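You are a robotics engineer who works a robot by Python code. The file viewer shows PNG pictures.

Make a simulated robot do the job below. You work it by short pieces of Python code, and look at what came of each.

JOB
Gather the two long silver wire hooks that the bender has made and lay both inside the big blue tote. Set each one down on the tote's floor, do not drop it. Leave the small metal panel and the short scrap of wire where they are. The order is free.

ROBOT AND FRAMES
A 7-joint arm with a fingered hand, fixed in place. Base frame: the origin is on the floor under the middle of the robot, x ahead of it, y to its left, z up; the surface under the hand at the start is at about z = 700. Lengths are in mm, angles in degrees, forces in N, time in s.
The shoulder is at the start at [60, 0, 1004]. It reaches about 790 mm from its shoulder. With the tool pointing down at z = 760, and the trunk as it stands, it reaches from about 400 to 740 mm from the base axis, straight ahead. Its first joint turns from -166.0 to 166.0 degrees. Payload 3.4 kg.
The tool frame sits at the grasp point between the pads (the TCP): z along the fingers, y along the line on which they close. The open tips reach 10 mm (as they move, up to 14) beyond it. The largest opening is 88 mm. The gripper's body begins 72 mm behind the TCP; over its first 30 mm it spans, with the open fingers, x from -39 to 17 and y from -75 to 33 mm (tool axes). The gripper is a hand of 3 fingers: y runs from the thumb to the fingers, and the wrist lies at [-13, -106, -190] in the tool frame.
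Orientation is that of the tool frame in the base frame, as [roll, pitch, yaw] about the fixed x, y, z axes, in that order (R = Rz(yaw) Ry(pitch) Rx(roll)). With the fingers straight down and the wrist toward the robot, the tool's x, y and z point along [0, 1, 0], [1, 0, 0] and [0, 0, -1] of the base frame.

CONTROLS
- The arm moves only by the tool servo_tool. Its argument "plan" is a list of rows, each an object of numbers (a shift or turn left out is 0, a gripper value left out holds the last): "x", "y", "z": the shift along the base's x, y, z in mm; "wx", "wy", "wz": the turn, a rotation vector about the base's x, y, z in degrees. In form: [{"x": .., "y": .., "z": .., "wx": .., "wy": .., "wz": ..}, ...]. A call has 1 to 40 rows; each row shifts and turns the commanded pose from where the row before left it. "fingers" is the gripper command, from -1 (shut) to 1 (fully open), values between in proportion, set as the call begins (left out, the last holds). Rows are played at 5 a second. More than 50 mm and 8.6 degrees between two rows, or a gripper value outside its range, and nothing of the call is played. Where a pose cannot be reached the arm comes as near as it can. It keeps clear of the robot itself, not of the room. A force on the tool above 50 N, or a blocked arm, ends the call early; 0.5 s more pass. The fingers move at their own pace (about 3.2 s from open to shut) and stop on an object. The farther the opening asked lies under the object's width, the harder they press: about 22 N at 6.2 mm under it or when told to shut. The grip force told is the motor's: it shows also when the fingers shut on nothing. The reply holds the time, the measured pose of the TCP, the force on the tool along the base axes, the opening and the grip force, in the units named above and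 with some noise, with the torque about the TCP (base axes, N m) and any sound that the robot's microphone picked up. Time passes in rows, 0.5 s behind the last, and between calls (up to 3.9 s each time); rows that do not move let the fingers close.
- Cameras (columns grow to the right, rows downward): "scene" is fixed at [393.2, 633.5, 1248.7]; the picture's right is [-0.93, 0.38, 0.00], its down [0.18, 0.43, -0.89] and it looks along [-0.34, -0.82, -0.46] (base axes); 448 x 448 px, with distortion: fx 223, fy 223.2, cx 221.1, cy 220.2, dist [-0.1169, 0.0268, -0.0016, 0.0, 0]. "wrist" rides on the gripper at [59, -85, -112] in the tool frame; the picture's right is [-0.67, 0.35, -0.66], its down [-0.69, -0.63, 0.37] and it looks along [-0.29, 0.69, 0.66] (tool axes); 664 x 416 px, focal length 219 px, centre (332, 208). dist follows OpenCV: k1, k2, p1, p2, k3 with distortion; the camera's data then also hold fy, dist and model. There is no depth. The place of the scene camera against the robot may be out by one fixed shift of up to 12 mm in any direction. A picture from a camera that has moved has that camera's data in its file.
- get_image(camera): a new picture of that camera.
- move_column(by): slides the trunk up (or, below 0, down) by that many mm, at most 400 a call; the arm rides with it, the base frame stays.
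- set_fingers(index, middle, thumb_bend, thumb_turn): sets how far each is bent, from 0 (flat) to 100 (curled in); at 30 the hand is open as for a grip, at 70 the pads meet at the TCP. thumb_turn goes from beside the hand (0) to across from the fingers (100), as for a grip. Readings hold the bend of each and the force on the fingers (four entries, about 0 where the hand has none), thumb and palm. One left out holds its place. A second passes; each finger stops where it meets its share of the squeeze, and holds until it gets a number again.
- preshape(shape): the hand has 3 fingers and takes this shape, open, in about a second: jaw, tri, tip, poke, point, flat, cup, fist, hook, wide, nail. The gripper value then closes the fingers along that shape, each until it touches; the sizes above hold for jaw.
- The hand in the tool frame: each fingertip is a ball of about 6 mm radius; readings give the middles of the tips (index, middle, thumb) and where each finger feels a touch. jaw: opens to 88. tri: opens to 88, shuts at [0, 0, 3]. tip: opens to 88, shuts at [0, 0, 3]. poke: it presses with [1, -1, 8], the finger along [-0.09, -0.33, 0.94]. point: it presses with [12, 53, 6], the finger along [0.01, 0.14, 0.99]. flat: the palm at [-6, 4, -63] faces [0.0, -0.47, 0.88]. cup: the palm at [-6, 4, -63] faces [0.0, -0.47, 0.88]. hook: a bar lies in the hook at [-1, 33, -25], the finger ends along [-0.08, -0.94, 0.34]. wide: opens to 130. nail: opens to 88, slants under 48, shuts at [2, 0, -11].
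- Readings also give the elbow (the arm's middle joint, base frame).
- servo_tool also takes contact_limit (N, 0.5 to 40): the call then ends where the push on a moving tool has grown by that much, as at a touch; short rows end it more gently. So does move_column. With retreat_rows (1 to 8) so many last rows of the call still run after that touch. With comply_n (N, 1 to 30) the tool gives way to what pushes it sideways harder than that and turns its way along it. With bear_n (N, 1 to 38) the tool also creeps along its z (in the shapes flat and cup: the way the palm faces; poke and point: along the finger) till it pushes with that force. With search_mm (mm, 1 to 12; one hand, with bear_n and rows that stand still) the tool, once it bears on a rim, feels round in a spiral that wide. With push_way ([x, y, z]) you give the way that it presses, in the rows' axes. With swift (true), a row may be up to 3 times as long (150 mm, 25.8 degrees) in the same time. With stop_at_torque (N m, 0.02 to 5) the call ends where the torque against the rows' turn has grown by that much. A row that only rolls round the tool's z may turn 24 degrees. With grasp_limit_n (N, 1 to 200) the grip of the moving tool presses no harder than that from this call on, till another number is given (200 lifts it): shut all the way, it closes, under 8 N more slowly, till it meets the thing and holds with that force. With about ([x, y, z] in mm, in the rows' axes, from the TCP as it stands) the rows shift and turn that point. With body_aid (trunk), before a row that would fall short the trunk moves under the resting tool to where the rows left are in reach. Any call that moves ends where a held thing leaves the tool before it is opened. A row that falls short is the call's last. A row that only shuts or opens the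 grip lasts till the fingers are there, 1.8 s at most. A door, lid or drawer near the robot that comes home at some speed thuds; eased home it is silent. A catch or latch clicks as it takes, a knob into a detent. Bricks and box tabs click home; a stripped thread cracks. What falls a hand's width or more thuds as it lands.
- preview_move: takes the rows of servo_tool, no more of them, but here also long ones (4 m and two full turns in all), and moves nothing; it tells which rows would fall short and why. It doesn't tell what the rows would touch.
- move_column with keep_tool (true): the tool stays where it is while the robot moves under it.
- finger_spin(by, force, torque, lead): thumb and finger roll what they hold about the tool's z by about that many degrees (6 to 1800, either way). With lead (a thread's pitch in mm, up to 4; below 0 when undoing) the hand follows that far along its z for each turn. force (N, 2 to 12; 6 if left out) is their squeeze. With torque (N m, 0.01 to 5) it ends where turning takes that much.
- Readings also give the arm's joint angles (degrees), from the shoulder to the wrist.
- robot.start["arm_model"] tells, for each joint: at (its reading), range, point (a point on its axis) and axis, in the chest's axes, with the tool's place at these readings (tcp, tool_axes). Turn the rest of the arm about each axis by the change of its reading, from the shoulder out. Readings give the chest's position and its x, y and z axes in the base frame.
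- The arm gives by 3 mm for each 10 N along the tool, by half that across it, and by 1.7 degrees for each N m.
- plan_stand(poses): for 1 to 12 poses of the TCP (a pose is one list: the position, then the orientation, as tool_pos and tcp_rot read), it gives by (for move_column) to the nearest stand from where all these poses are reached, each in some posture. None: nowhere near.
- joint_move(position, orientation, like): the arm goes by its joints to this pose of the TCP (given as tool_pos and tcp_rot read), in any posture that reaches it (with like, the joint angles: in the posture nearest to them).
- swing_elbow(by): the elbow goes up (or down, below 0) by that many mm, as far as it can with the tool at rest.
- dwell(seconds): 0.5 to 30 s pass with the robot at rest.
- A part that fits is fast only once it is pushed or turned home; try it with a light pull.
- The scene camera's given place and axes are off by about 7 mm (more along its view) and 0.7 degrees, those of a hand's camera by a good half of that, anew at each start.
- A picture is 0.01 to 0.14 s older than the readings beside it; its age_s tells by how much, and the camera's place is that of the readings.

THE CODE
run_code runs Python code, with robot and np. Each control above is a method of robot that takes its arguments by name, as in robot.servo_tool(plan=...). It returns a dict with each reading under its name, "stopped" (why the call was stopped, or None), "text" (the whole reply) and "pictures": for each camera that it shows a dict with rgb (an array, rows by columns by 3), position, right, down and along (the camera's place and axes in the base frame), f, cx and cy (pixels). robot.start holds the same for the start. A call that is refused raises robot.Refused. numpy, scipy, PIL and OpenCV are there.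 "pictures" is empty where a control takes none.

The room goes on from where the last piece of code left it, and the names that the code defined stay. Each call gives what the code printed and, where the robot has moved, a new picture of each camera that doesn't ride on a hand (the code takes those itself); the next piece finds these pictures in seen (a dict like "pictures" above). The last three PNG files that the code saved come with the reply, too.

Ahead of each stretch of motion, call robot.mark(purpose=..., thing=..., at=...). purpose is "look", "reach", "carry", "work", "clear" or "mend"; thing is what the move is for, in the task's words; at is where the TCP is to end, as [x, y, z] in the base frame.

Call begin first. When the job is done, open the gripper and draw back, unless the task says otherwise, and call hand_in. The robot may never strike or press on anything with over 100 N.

Request:
begin()

```text
The code runs in /workdir/runs/start0.
t: 0.0
tool_pos: [110.2, -368.0, 933.7]
tcp_rot: [180.0, -0.1, 90.1]
ft_force: [0.3, 0.3, -0.8]
ft_torque: [-0.01, -0.03, 0.01]
width: 87.6
grip_force: 0.0
shape: jaw
bend: [30.0, 30.0, 30.0, 97.0]
finger forces: [0.1, 0.0, 0.0, 0.0, 0.1, 0.0]
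fingertips: [[5.0, 49.5, 2.2], [-8.4, 50.1, 3.2], [0.9, -49.9, 0.7]]
joint angles: [98.5, 14.1, 0.2, 105.4, 38.9, 71.4, -114.8]
elbow: [46.5, -96.9, 1247.0]
trunk travel left (down, up): [-477.0, 113.0]
chest position: [-0.9, -0.3, 1004.2]
chest axes: [[1.0, 0.0, 0.001], [0.0, 1.0, 0.0001], [-0.001, -0.0001, 1.0]]
at 0 s; pictures: scene
```

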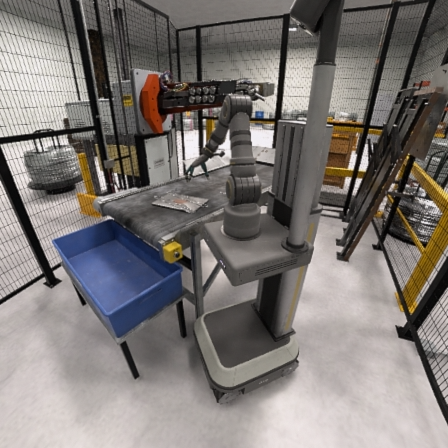

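```python
from PIL import Image
import cv2
print({k:v for k,v in robot.start.items() if k not in('pictures','text')})
s=robot.get_image(camera='scene'); w=robot.get_image(camera='wrist')
S0=s['pictures']['scene']; W0=w['pictures']['wrist']
for p in (S0,W0): print({k:v for k,v in p.items() if k!='rgb'})
Image.fromarray(S0['rgb']).resize((1344,1344),Image.LANCZOS).save('s.png')
Image.fromarray(S0['rgb'][130:270,80:290]).resize((1470,980),Image.LANCZOS).save('s2.png')
Image.fromarray(W0['rgb']).resize((1328,832),Image.LANCZOS).save('w.png')
```

```text
{'stopped': None, 't': 0.0, 'tool_pos': [110.2, -368.0, 933.7], 'tcp_rot': [180.0, -0.1, 90.1], 'ft_force': [0.3, 0.3, -0.8], 'ft_torque': [-0.01, -0.03, 0.01], 'width': 87.6, 'grip_force': 0.0, 'shape': 'jaw', 'bend': [30.0, 30.0, 30.0, 97.0], 'finger forces': [0.1, 0.0, 0.0, 0.0, 0.1, 0.0], 'fingertips': [[5.0, 49.5, 2.2], [-8.4, 50.1, 3.2], [0.9, -49.9, 0.7]], 'joint angles': [98.5, 14.1, 0.2, 105.4, 38.9, 71.4, -114.8], 'elbow': [46.5, -96.9, 1247.0], 'trunk travel left (down, up)': [-477.0, 113.0], 'chest position': [-0.9, -0.3, 1004.2], 'chest axes': [[1.0, 0.0, 0.001], [0.0, 1.0, 0.0001], [-0.001, -0.0001, 1.0]], 'arm_model': {'at': [98.51, 14.13, 0.16, 105.43, 38.86, 71.44, -114.78], 'range': [[-164.0, 164.0], [-84.0, 118.0], [-147.0, 147.0], [2.0, 147.0], [-164.0, 164.0], [-115.0, 115.0], [-172.0, 172.0]], 'point': [[60.8, 0.1, -153.2], [61.0, 0.1, 0.3], [58.2, -18.8, 76.1], [47.0, -95.6, 244.5], [32.0, -197.9, 225.2], [5.3, -379.7, 121.1], [47.4, -379.7, 65.1]], 'axis': [[-0.001, -0.0001, -1.0], [0.989, -0.1479, -0.001], [-0.0352, -0.2414, 0.9698], [0.9894, -0.1452, -0.0003], [-0.1264, -0.8607, -0.4931], [0.7257, -0.4192, 0.5456], [0.6009, -0.0001, -0.7993]], 'slides': [False, False, False, False, False, False, False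], 'tcp': [111.0, -367.0, -68.9], 'tool_axes': [[0.0001, 1.0, 0.0], [1.0, -0.0001, -0.0012], [-0.0012, 0.0, -1.0]]}}
{'position': array([ 393.2,  633.5, 1248.7]), 'right': array([-0.9255,  0.3787,  0.    ]), 'down': array([ 0.1755,  0.4289, -0.8861]), 'along': array([-0.3356, -0.8201, -0.4634]), 'f': 223.0, 'cx': 221.1, 'cy': 220.2, 'fy': 223.2, 'dist': array([-0.1169,  0.0268, -0.0016,  0.    ,  0.    ]), 'model': 'radial', 'age_s': 0.083}
{'position': array([  23.3, -306.7, 1045.5]), 'right': array([ 0.3474, -0.6701,  0.6559]), 'down': array([-0.6286, -0.6855, -0.3675]), 'along': array([ 0.6958, -0.2847, -0.6593]), 'f': 219.3, 'cx': 332.0, 'cy': 208.0, 'age_s': 0.092}
at 0 s; pictures: s.png, s2.png, w.png
```

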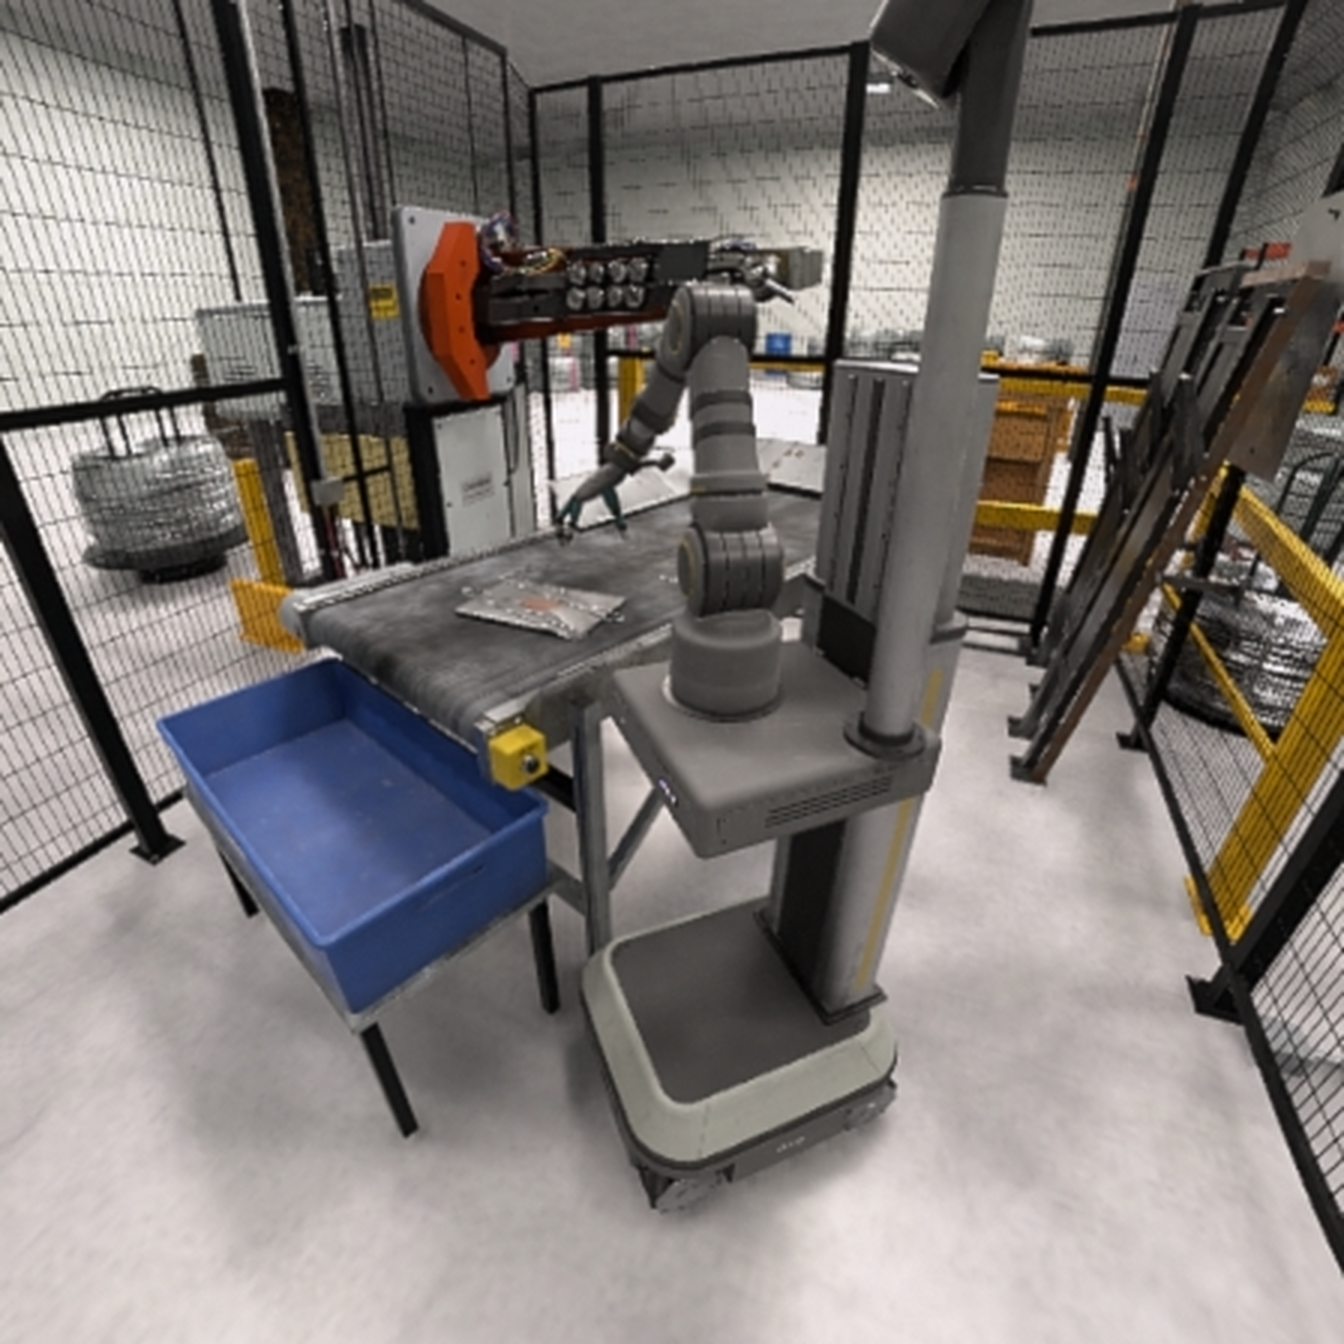

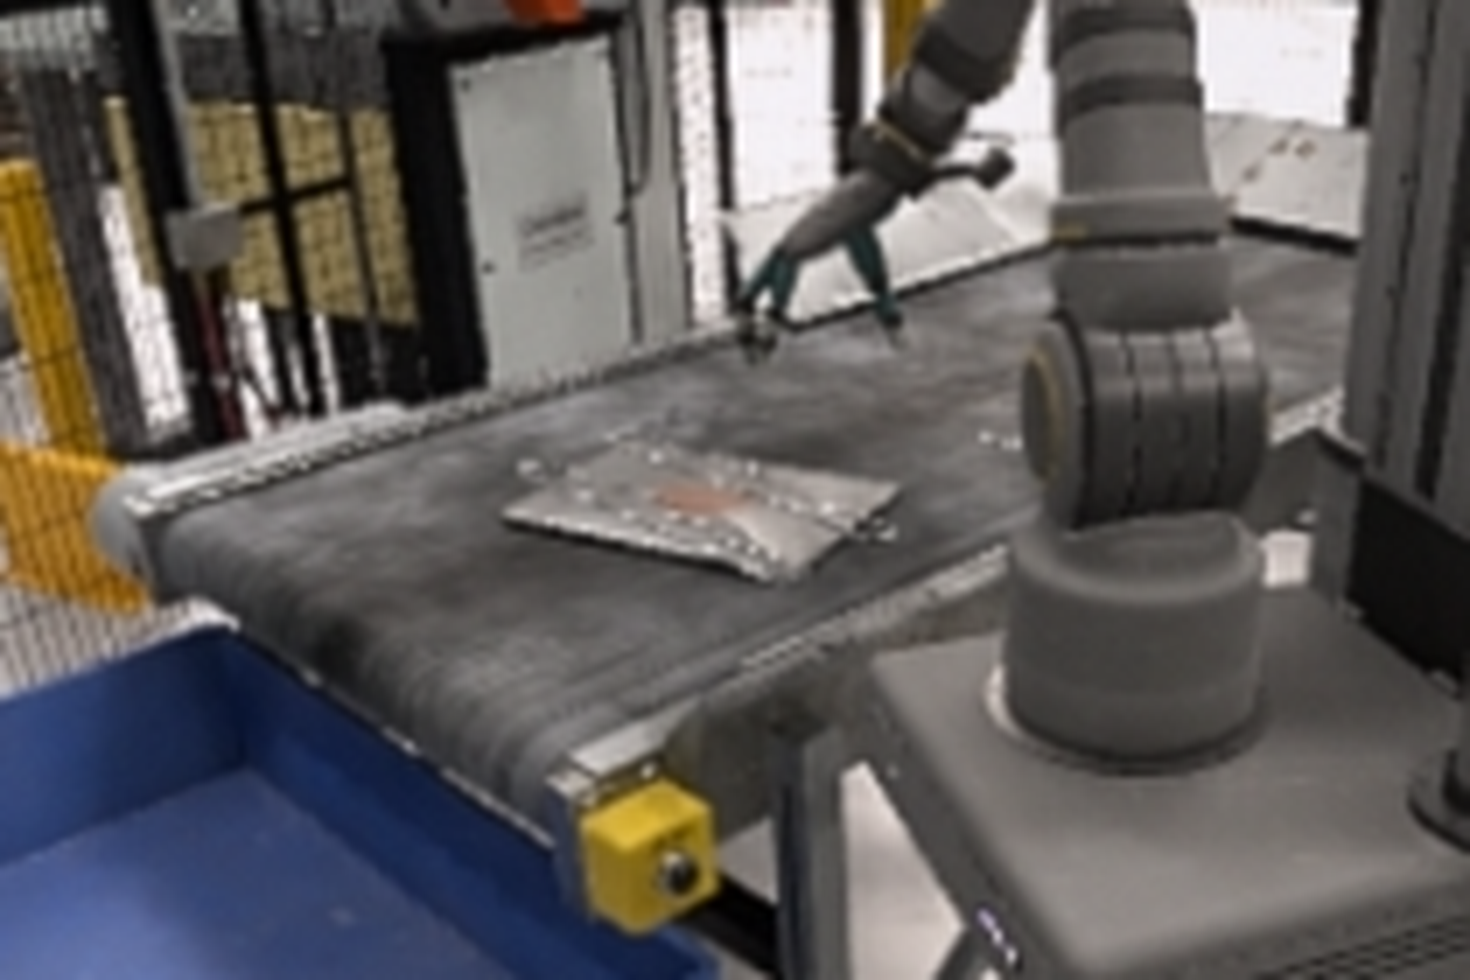

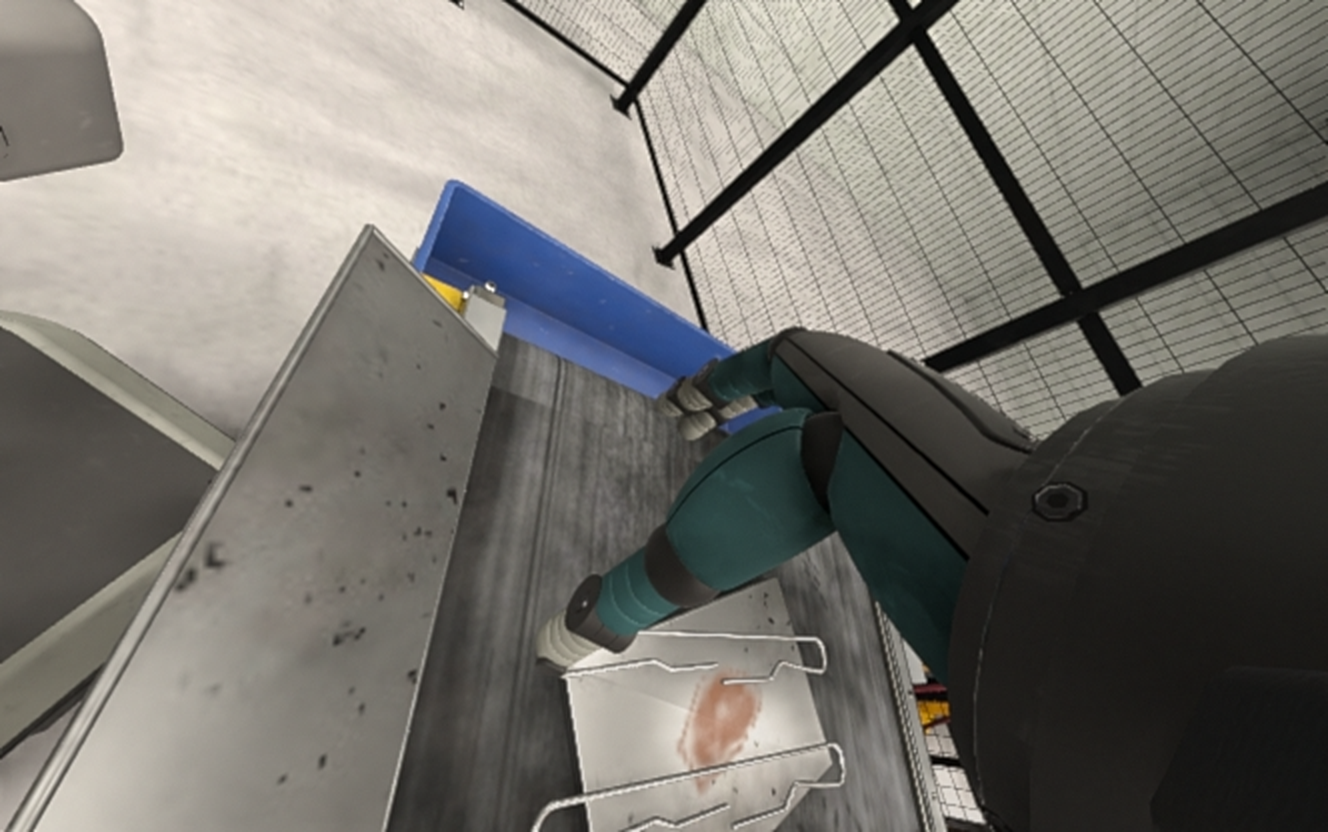

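```python
def ray(P,u,v):
    if 'dist' in P and P['dist'] is not None:
        K=np.array([[P['f'],0,P['cx']],[0,P.get('fy',P['f']),P['cy']],[0,0,1.]])
        x,y=cv2.undistortPointsIter(np.array([[[u,v]]],float),K,np.array(P['dist'],float),None,None,(3,100,1e-9))[0,0]
    else: x,y=(u-P['cx'])/P['f'],(v-P['cy'])/P['f']
    d=x*np.array(P['right'])+y*np.array(P['down'])+np.array(P['along']); return d/np.linalg.norm(d)
def onz(P,u,v,z):
    d=ray(P,u,v); o=np.array(P['position']); return o+d*(z-o[2])/d[2]
def proj(P,X):
    X=np.atleast_2d(np.array(X,float))-np.array(P['position'])
    c=np.stack([X@P['right'],X@P['down'],X@P['along']],1)
    x,y=c[:,0]/c[:,2],c[:,1]/c[:,2]
    if 'dist' in P:
        k1,k2,p1,p2,k3=P['dist']; r2=x*x+y*y; g=1+k1*r2+k2*r2*r2+k3*r2**3
        x,y=x*g+2*p1*x*y+p2*(r2+2*x*x), y*g+p1*(r2+2*y*y)+2*p2*x*y
    return np.stack([P['cx']+P['f']*x,P['cy']+P.get('fy',P['f'])*y],1)
def tri(obs):
    A=np.zeros((3,3));b=np.zeros(3)
    for P,u,v in obs:
        d=ray(P,u,v);M=np.eye(3)-np.outer(d,d);A+=M;b+=M@np.array(P['position'])
    X=np.linalg.solve(A,b)
    return X,[float(np.linalg.norm(np.cross(X-np.array(P['position']),ray(P,u,v)))) for P,u,v in obs]
def crop(P,x0,y0,x1,y1,k,name,grid=10,img=None):
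    im=(P['rgb'] if img is None else img)[y0:y1,x0:x1]
    im=cv2.resize(im,None,fx=k,fy=k,interpolation=cv2.INTER_CUBIC).copy()
    if grid:
        for x in range((x0//grid+1)*grid,x1,grid):
            X=int((x-x0+.5)*k); cv2.line(im,(X,0),(X,8),(255,255,0),1); cv2.putText(im,str(x),(X-12,22),0,0.4,(255,255,0),1)
        for y in range((y0//grid+1)*grid,y1,grid):
            Y=int((y-y0+.5)*k); cv2.line(im,(0,Y),(8,Y),(255,255,0),1); cv2.putText(im,str(y),(10,Y+4),0,0.4,(255,255,0),1)
    Image.fromarray(im).save(name)
def avg(cam,n=6):
    ps=[robot.get_image(camera=cam)['pictures'][cam] for i in range(n)]
    P=dict(ps[-1]); P['rgb']=np.mean([p['rgb'] for p in ps],0).round().astype(np.uint8)
    for k in ('position','right','down','along'): P[k]=np.mean([p[k] for p in ps],0)
    return P
np.set_printoptions(precision=1,suppress=True)
S0=avg('scene');W0=avg('wrist')
crop(W0,250,280,450,416,7,'w.png')
crop(S0,140,175,240,225,14,'s.png',5)
crop(S0,40,200,200,350,8,'s2.png',10)
for uv in [(283,339),(413,327),(268,410),(421,382),(388,290)]: print(uv,onz(W0,*uv,700),onz(W0,*uv,720))
for uv in [(152,203),(191,213),(208,199),(170,193),(222,193)]: print(uv,onz(S0,*uv,700),onz(S0,*uv,720))
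```

```text
(283, 339) [ 105.1 -490.2  700. ] [ 100.3 -479.5  720. ]
(413, 327) [ 294.  -813.5  700. ] [ 278.3 -784.1  720. ]
(268, 410) [  27.8 -516.   700. ] [  27.5 -503.9  720. ]
(421, 382) [ 193.9 -862.   700. ] [ 184.  -829.9  720. ]
(388, 290) [ 325.  -697.7  700. ] [ 307.5 -675.1  720. ]
(152, 203) [ 311.  -718.8  700. ] [ 314.  -669.5  720. ]
(191, 213) [ 120.5 -483.6  700. ] [ 130.4 -442.9  720. ]
(208, 199) [ -37.8 -644.6  700. ] [ -22.1 -598.   720. ]
(170, 193) [ 171.3 -851.8  700. ] [ 179.4 -797.6  720. ]
(222, 193) [-163.9 -711.5  700. ] [-143.6 -662.5  720. ]
at 0 s; pictures: w.png, s.png, s2.png
```

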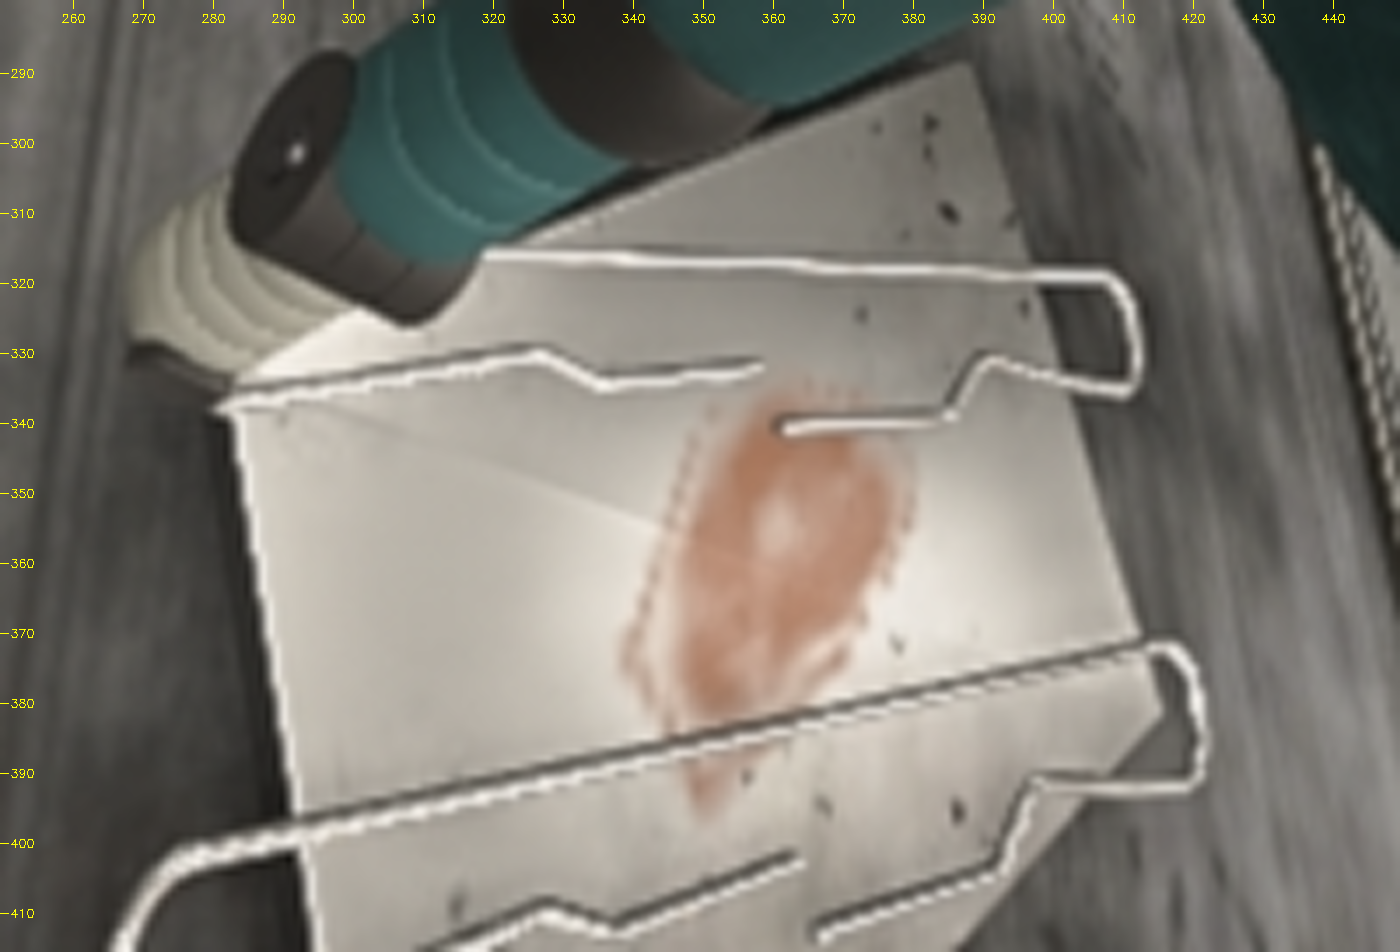

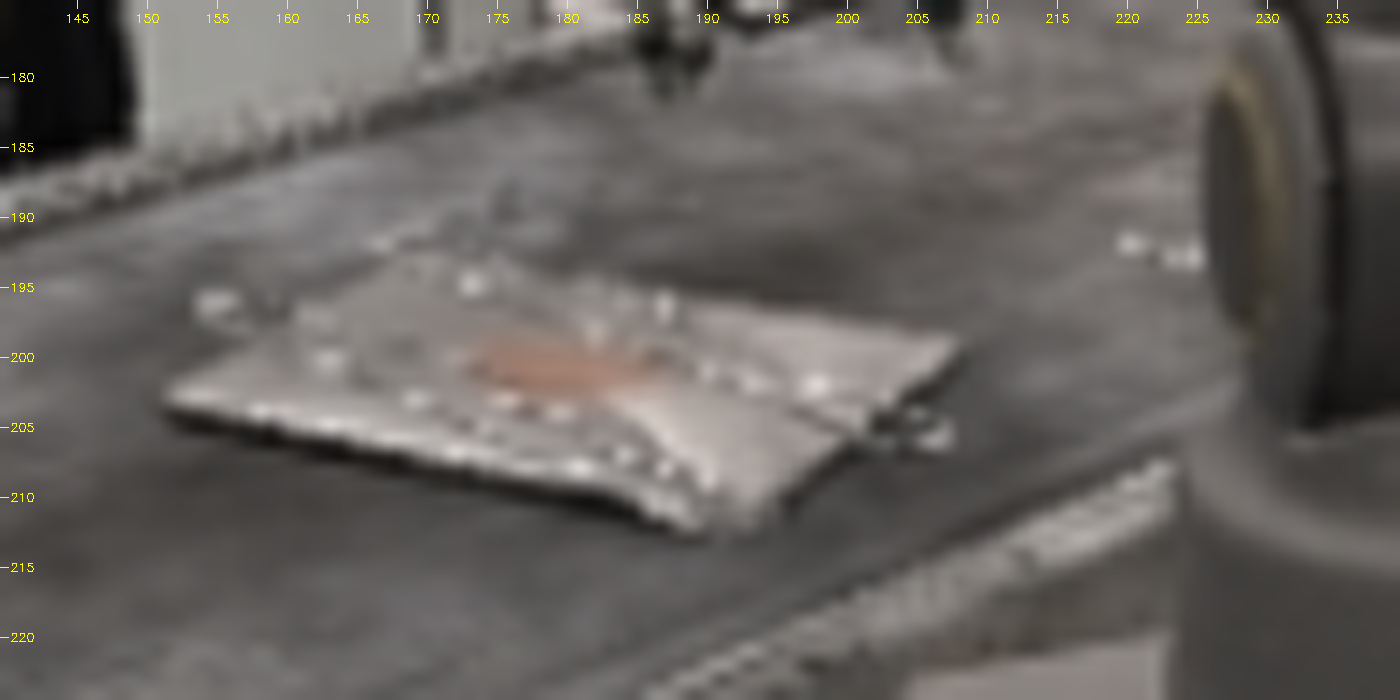

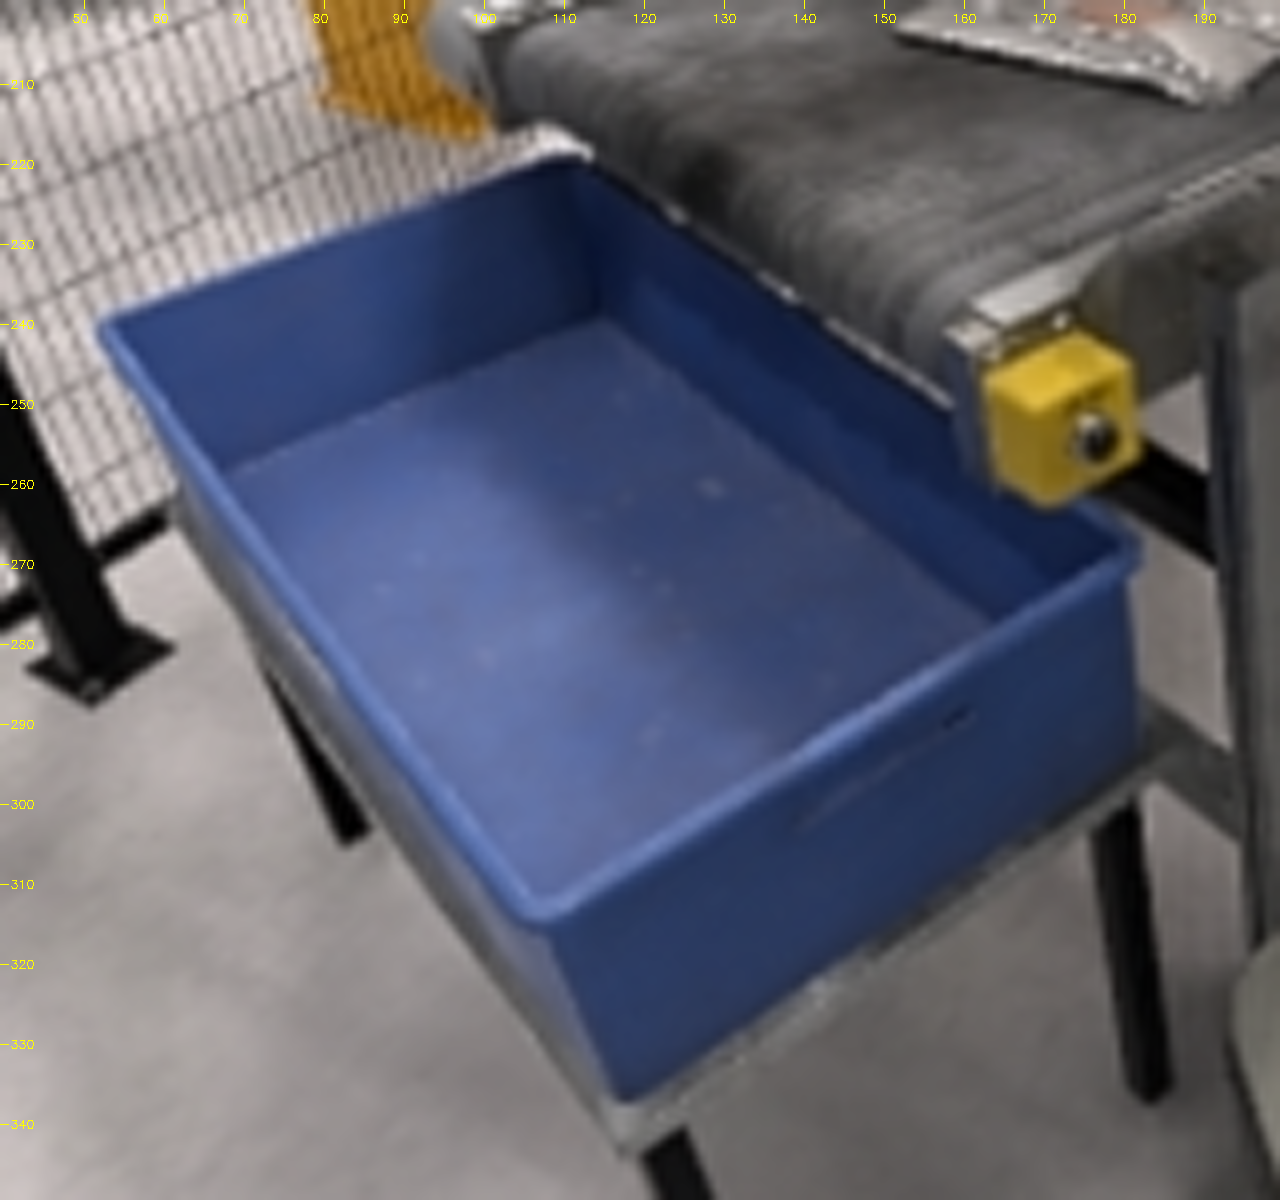

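```python
for n,a,b in [('c1',(388,288.5),(151.3,203)),('c2',(416,381),(170,192.5)),('c3',(283,335),(191,212.5)),('rust',(360,360),(180,201)),('hookAend',(412,327),(154.5,196.3)),('hookBend',(421,382),(170,191)),('hookBnear',(268,410),(206,206)),('tote',(227,90.5),(107,314)),('bolt',(245,143),(159.5,240))]:
    print(n,tri([(W0,*a),(S0,*b)]))
print(proj(S0,[110.2+49.5,-368+5,931.5]),proj(S0,[110.2-50,-368,933]))
for z in (560,580,600,620,640):
    print(z,[onz(S0,*uv,z)[:2] for uv in [(107,314),(52,240),(111,218.5),(182,268)]])
for z in (400,420,440,460):
    print(z,[onz(S0,*uv,z)[:2] for uv in [(117,337),(114.5,239),(182,293),(67,258.5)]])
print('feet',[onz(S0,*uv,0) for uv in [(136,378),(183.5,337),(84,304)]])
def ortho(P,z,x0,x1,y0,y1,k=1.):
    # image: right = -y , up = +x
    ys=np.arange(y1,y0,-1/k); xs=np.arange(x1,x0,-1/k)
    YY,XX=np.meshgrid(ys,xs); X=np.stack([XX.ravel(),YY.ravel(),np.full(XX.size,z)],1)
    uv=proj(P,X).astype(np.float32); dep=(X-P['position'])@P['along']; uv[dep<1]=-100
    im=cv2.remap(P['rgb'],uv[:,0].reshape(XX.shape),uv[:,1].reshape(XX.shape),cv2.INTER_CUBIC)
    g=100 if k<1.6 else (50 if k<4 else 10)
    for x in range(int(np.ceil(x0/g))*g,int(x1),g):
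        Y=int((x1-x)*k); cv2.putText(im,'x%d'%x,(2,Y+4),0,.4,(255,255,0),1)
        for y in range(int(np.ceil(y0/g))*g,int(y1),g): cv2.circle(im,(int((y1-y)*k),Y),1,(255,255,0),-1)
    for y in range(int(np.ceil(y0/g))*g,int(y1),g): cv2.putText(im,'%d'%y,(int((y1-y)*k)-15,12),0,.4,(255,255,0),1)
    return im
Image.fromarray(ortho(W0,715,-100,400,-950,-350,2)).save('w.png')
Image.fromarray(ortho(S0,700,-600,1100,-1300,400,.7)).save('s.png')
crop(W0,180,70,420,230,6,'s2.png')
```

```text
c1 (array([ 316.9, -681.5,  714.8]), [1.1374074627274666, 1.137407462727439])
c2 (array([ 177.7, -809.8,  720. ]), [0.9922481273825364, 0.9922481273826448])
c3 (array([ 114.4, -491.6,  696.5]), [4.353077329865965, 4.353077329865852])
rust (array([ 145.3, -644.3,  714.8]), [0.8774129760874122, 0.8774129760872904])
hookAend (array([ 283.5, -793.1,  712.7]), [1.448523188054468, 1.448523188054407])
hookBend (array([ 177. , -809. ,  731.4]), [1.5349198692543915, 1.5349198692544717])
hookBnear (array([  25.7, -502.8,  720. ]), [2.116824590152862, 2.11682459015273])
tote (array([587.9, -47. , 544.9]), [4.524000981739994, 4.524000981739938])
bolt (array([ 330.4, -232.7,  715.8]), [3.543658047049473, 3.5436580470493646])
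[[186.8 180.3]] [[206.5 177.3]]
560 [array([587.6, -36.7]), array([ 936.9, -730.4]), array([ 594.3, -897.7]), array([ 252.6, -201.5])]
580 [array([582. , -17.3]), array([ 921.1, -690.8]), array([ 588.4, -853.3]), array([ 256.7, -177.3])]
600 [array([576.3,   2.2]), array([ 905.3, -651.2]), array([ 582.6, -808.8]), array([ 260.7, -153. ])]
620 [array([570.7,  21.7]), array([ 889.5, -611.6]), array([ 576.8, -764.3]), array([ 264.8, -128.8])]
640 [array([565. ,  41.1]), array([ 873.7, -572. ]), array([ 570.9, -719.9]), array([ 268.9, -104.5])]
400 [array([589.2, -48.7]), array([ 604.7, -887.9]), array([ 267.5, -201.3]), array([ 903.2, -749.2])]
420 [array([584.6, -32.7]), array([ 599.7, -852. ]), array([ 270.5, -181.6]), array([ 891.1, -716.6])]
440 [array([580. , -16.6]), array([ 594.8, -816.2]), array([ 273.4, -161.9]), array([ 879.1, -684. ])]
460 [array([575.4,  -0.5]), array([ 589.8, -780.3]), array([ 276.4, -142.3]), array([ 867.1, -651.4])]
feet [array([591. , -74.7,   0. ]), array([ 290.1, -229.1,    0. ]), array([ 912.8, -733.6,    0. ])]
at 0 s; pictures: w.png, s.png, s2.png
```

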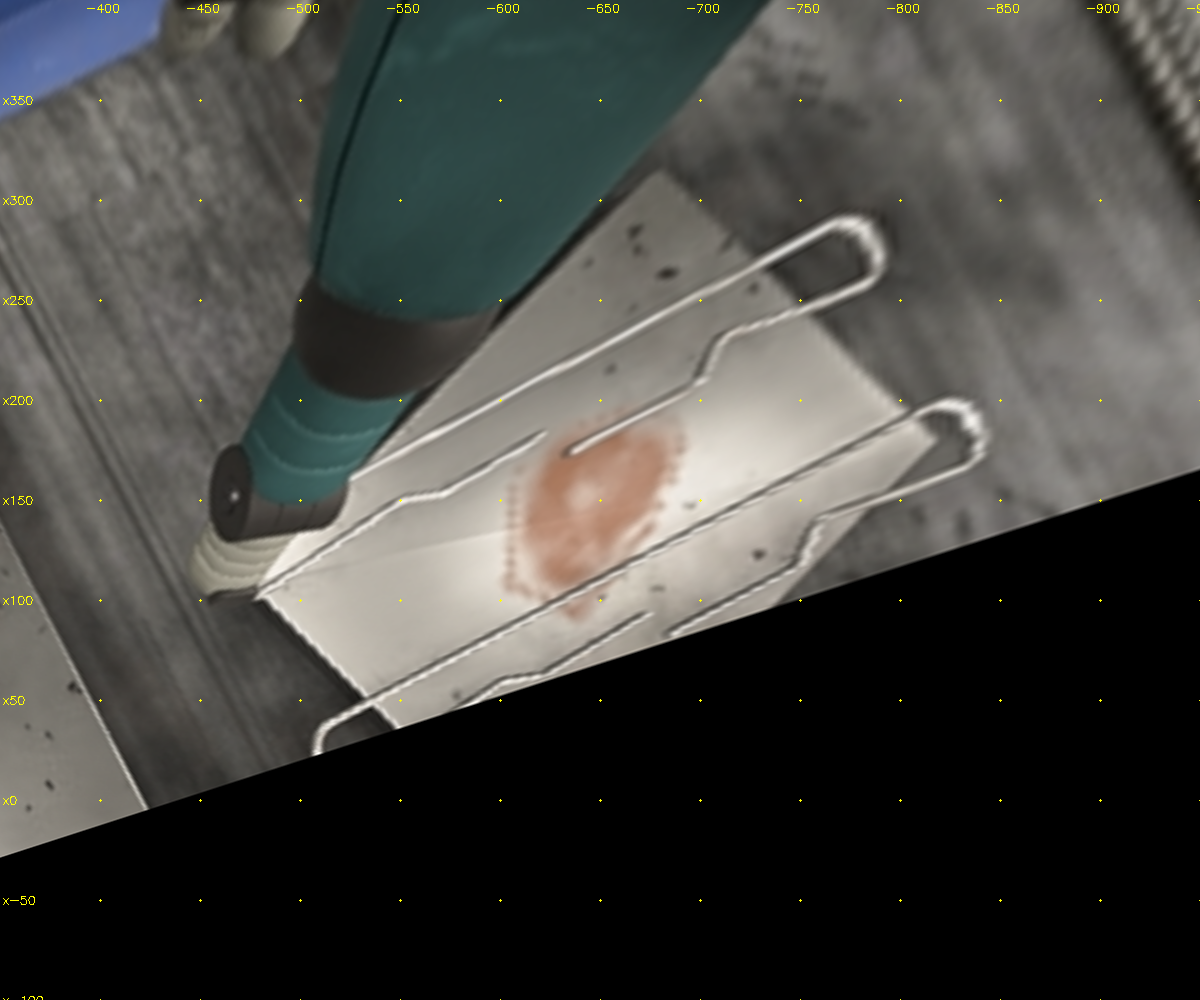

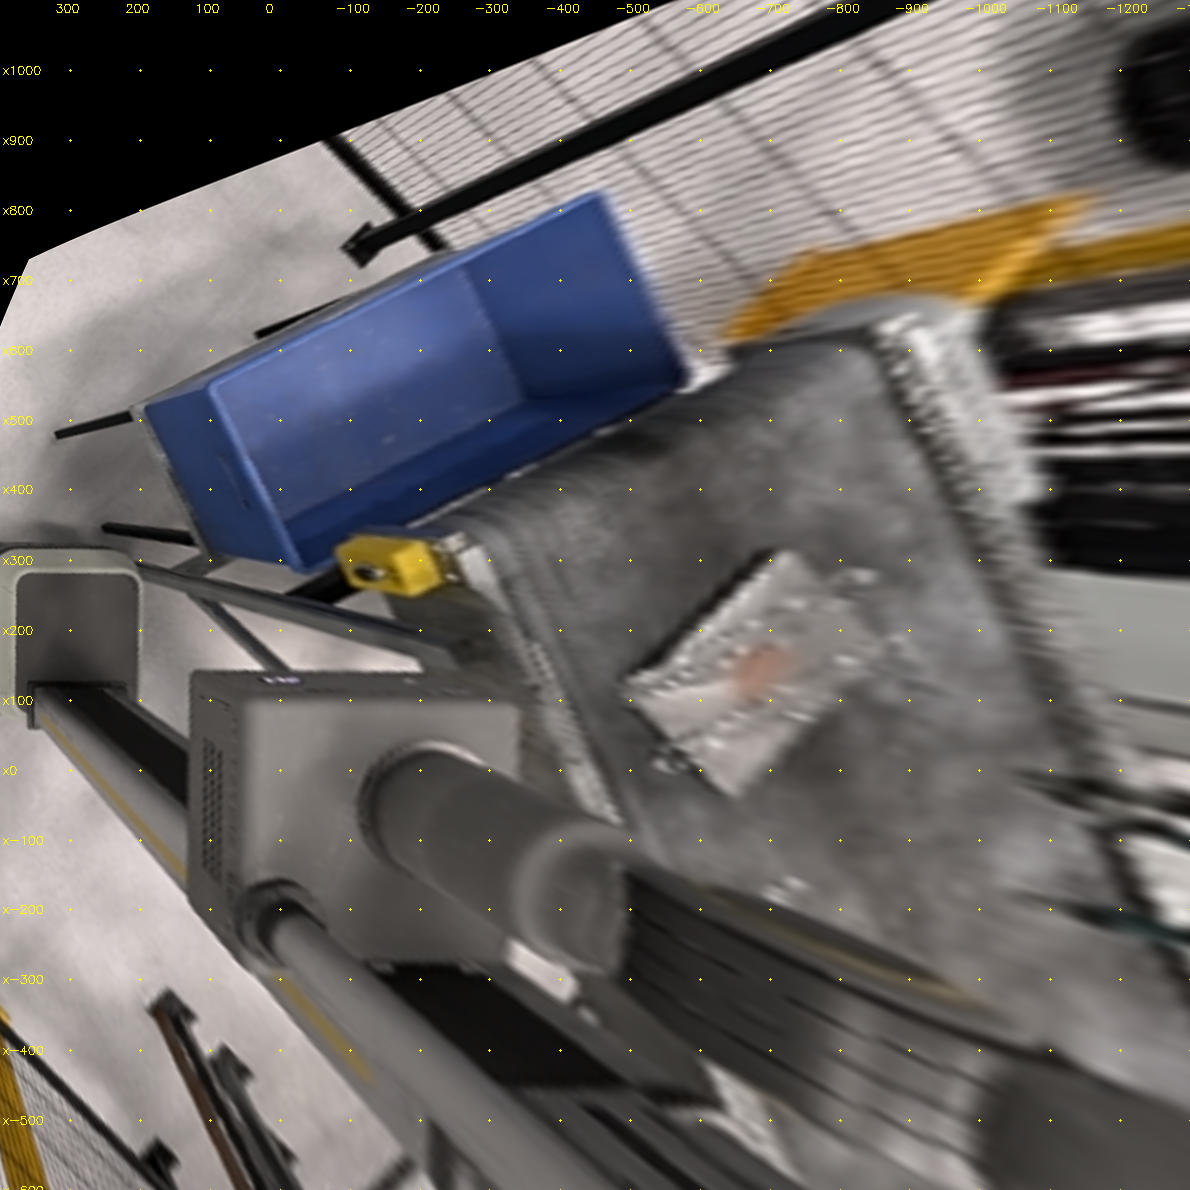

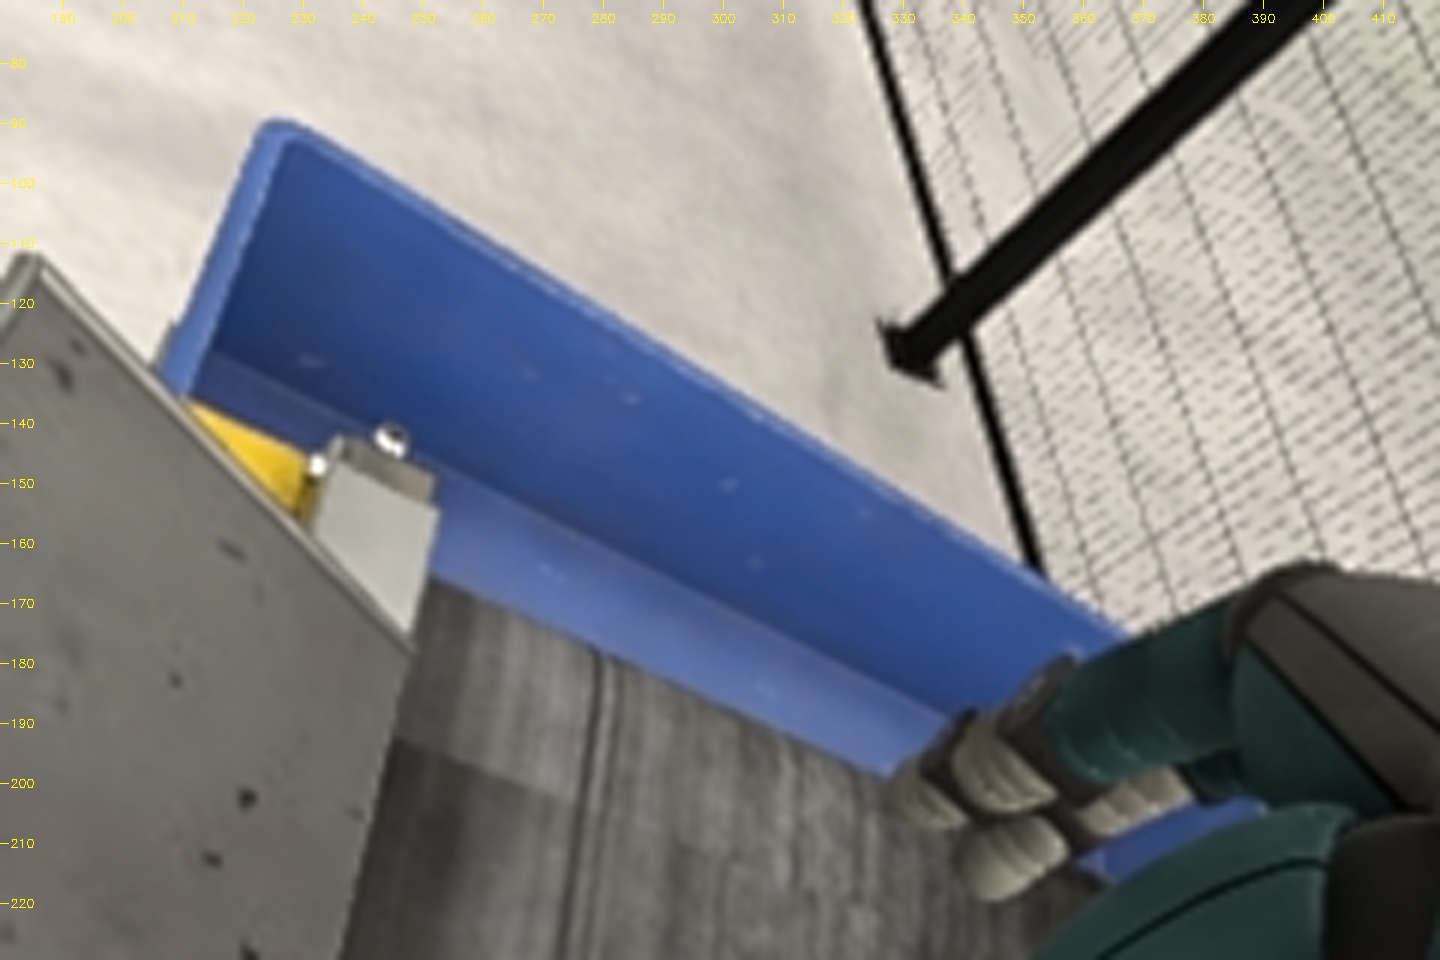

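```python
from scipy.spatial.transform import Rotation as Rot
from scipy.optimize import least_squares
AM=robot.start['arm_model']
q0=np.array(AM['at']);PT=np.array(AM['point']);AX=np.array(AM['axis']);AX/=np.linalg.norm(AX,axis=1)[:,None]
RNG=np.array(AM['range'])
def fk(q,cz=1004.2):
    R=np.eye(3);t=np.array([-0.9,-0.3,cz]);pts=[]
    for i in range(7):
        pts.append(R@PT[i]+t)
        Ri=Rot.from_rotvec(AX[i]*np.radians(q[i]-q0[i])).as_matrix()
        t=t+R@(PT[i]-Ri@PT[i]);R=R@Ri
    return R@np.array(AM['tcp'])+t, R@np.array(AM['tool_axes']).T, np.array(pts)
def ik(p,R,cz,qi):
    def f(q):
        P,Q,_=fk(q,cz); return np.r_[P-p,300*Rot.from_matrix(Q@R.T).as_rotvec(),0.01*(q-qi),0.03*q[2]]
    r=least_squares(f,np.clip(qi,RNG[:,0]+.1,RNG[:,1]-.1),bounds=(RNG[:,0],RNG[:,1])); return r.x,np.linalg.norm(r.fun[:6])
def toolR(az,t,s=0):
    # az: azimuth of tool y ; t: lean about tool y (fingers toward +x tool); s: about wire axis
    a=np.radians(az); y=np.array([np.cos(a),np.sin(a),0]); z=np.array([0,0,-1.]); x=np.cross(y,z)
    return np.stack([x,y,z],1)@Rot.from_euler('x',s,degrees=True).as_matrix()@Rot.from_euler('y',t,degrees=True).as_matrix()
def rpy(R): return Rot.from_matrix(R).as_euler('xyz',degrees=True)
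for q4 in (2,10,20,25,30,40,50,60):
    q=q0.copy();q[3]=q4;_,_,p=fk(q);print(q4,np.linalg.norm(p[5]-p[1]))
for nm,p in (('A',[205,-612,715]),('B',[113,-655,722])):
  for t in (10,15,20,25):
    for cz in (900,830):
        q,e=ik(np.array(p,float),toolR(-152,t),cz,np.array([70,60,0,50,-30,50,60.]));print(nm,t,cz,q,round(e,1))
print('plate corner');
for uv in [(178,229),(182,226),(185,225)]: print(tri([(W0,185,112),(S0,*uv)]))
print([proj(S0,onz(W0,185,112,z))[0] for z in (720,750,780,800,830)],[onz(W0,185,112,z) for z in (720,750,780,800,830)])
print([onz(W0,5,410,z) for z in (720,750,780,800,830)])
for z in (780,800,820,850): print(z,[onz(S0,*uv,z) for uv in [(204,223),(233,272),(312,247),(242,232)]])
crop(S0,150,190,320,330,8,'s.png',10)
```

```text
2 572.1784698385109
10 574.8819872541667
20 574.3522649091803
25 572.4590603561999
30 569.4845042636132
40 560.3166131580311
50 546.9200697688874
60 529.3995328523465
A 10 900 [ 66.8  70.9  -1.9  35.2 -37.9  65.8 101.7] 0.0
A 10 830 [ 67.   66.7  -1.5  29.9 -36.2  73.3  95.5] 0.0
A 15 900 [ 66.4  64.2  -2.6  48.3 -40.8  56.7 109.7] 0.0
A 15 830 [ 66.7  58.4  -2.   45.7 -38.3  63.2 103.4] 0.0
A 20 900 [ 66.   59.9  -3.3  57.5 -44.7  49.3 117.7] 0.0
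A 20 830 [ 66.4  53.3  -2.6  55.8 -41.2  55.4 110.6] 0.0
A 25 900 [ 65.5  56.7  -4.1  64.8 -49.8  42.8 126.6] 0.0
A 25 830 [ 66.1  49.6  -3.2  63.7 -45.1  48.5 118.3] 0.0
B 10 900 [ 77.4  81.9  -1.1  13.8 -34.6  67.8  86.6] 2.9
B 10 830 [ 77.4  75.   -1.3  13.8 -33.1  73.   82.5] 6.9
B 15 900 [ 77.2  69.6  -2.1  37.2 -37.3  54.8  96.5] 0.0
B 15 830 [ 77.5  65.2  -1.5  32.2 -34.5  62.4  90.1] 0.0
B 20 900 [ 77.1  63.8  -2.9  49.  -40.4  45.8 104.4] 0.0
B 20 830 [ 77.5  58.   -2.2  46.3 -36.6  52.5  97.4] 0.0
B 25 900 [ 76.8  60.   -4.   57.4 -44.6  38.1 112.7] 0.0
B 25 830 [ 77.4  53.4  -2.9  55.7 -39.6  44.3 104.5] 0.0
plate corner
(array([ 245.5, -177.2,  780. ]), [11.476374449766803, 11.476374449766743])
(array([ 230.9, -182. ,  791.2]), [6.515495349874332, 6.515495349874451])
(array([ 221.7, -183.3,  795.7]), [1.68263424806353, 1.6826342480634182])
[array([175.5, 247.7]), array([179.6, 238.7]), array([183.7, 229.8]), array([186.4, 223.9]), array([190.4, 215.1])] [array([ 279.4, -145.5,  720. ]), array([ 255.8, -160.4,  750. ]), array([ 232.2, -175.2,  780. ]), array([ 216.5, -185.1,  800. ]), array([ 192.9, -200. ,  830. ])]
[array([ -42.8, -293. ,  720. ]), array([ -36.7, -294.3,  750. ]), array([ -30.6, -295.5,  780. ]), array([ -26.6, -296.4,  800. ]), array([ -20.5, -297.6,  830. ])]
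780 [array([ 134.1, -199.9,  780. ]), array([152.6, 144.7, 780. ]), array([-179.6,  134.4,  780. ]), array([ 13.7, -66.2, 780. ])]
800 [array([ 145.1, -164.3,  800. ]), array([162.8, 165.6, 800. ]), array([-155.2,  155.7,  800. ]), array([ 29.9, -36.3, 800. ])]
820 [array([ 156.2, -128.8,  820. ]), array([173.1, 186.4, 820. ]), array([-130.7,  177. ,  820. ]), array([ 46.1,  -6.5, 820. ])]
850 [array([172.8, -75.4, 850. ]), array([188.5, 217.7, 850. ]), array([-94.1, 208.9, 850. ]), array([ 70.4,  38.3, 850. ])]
at 0 s; pictures: s.png
```

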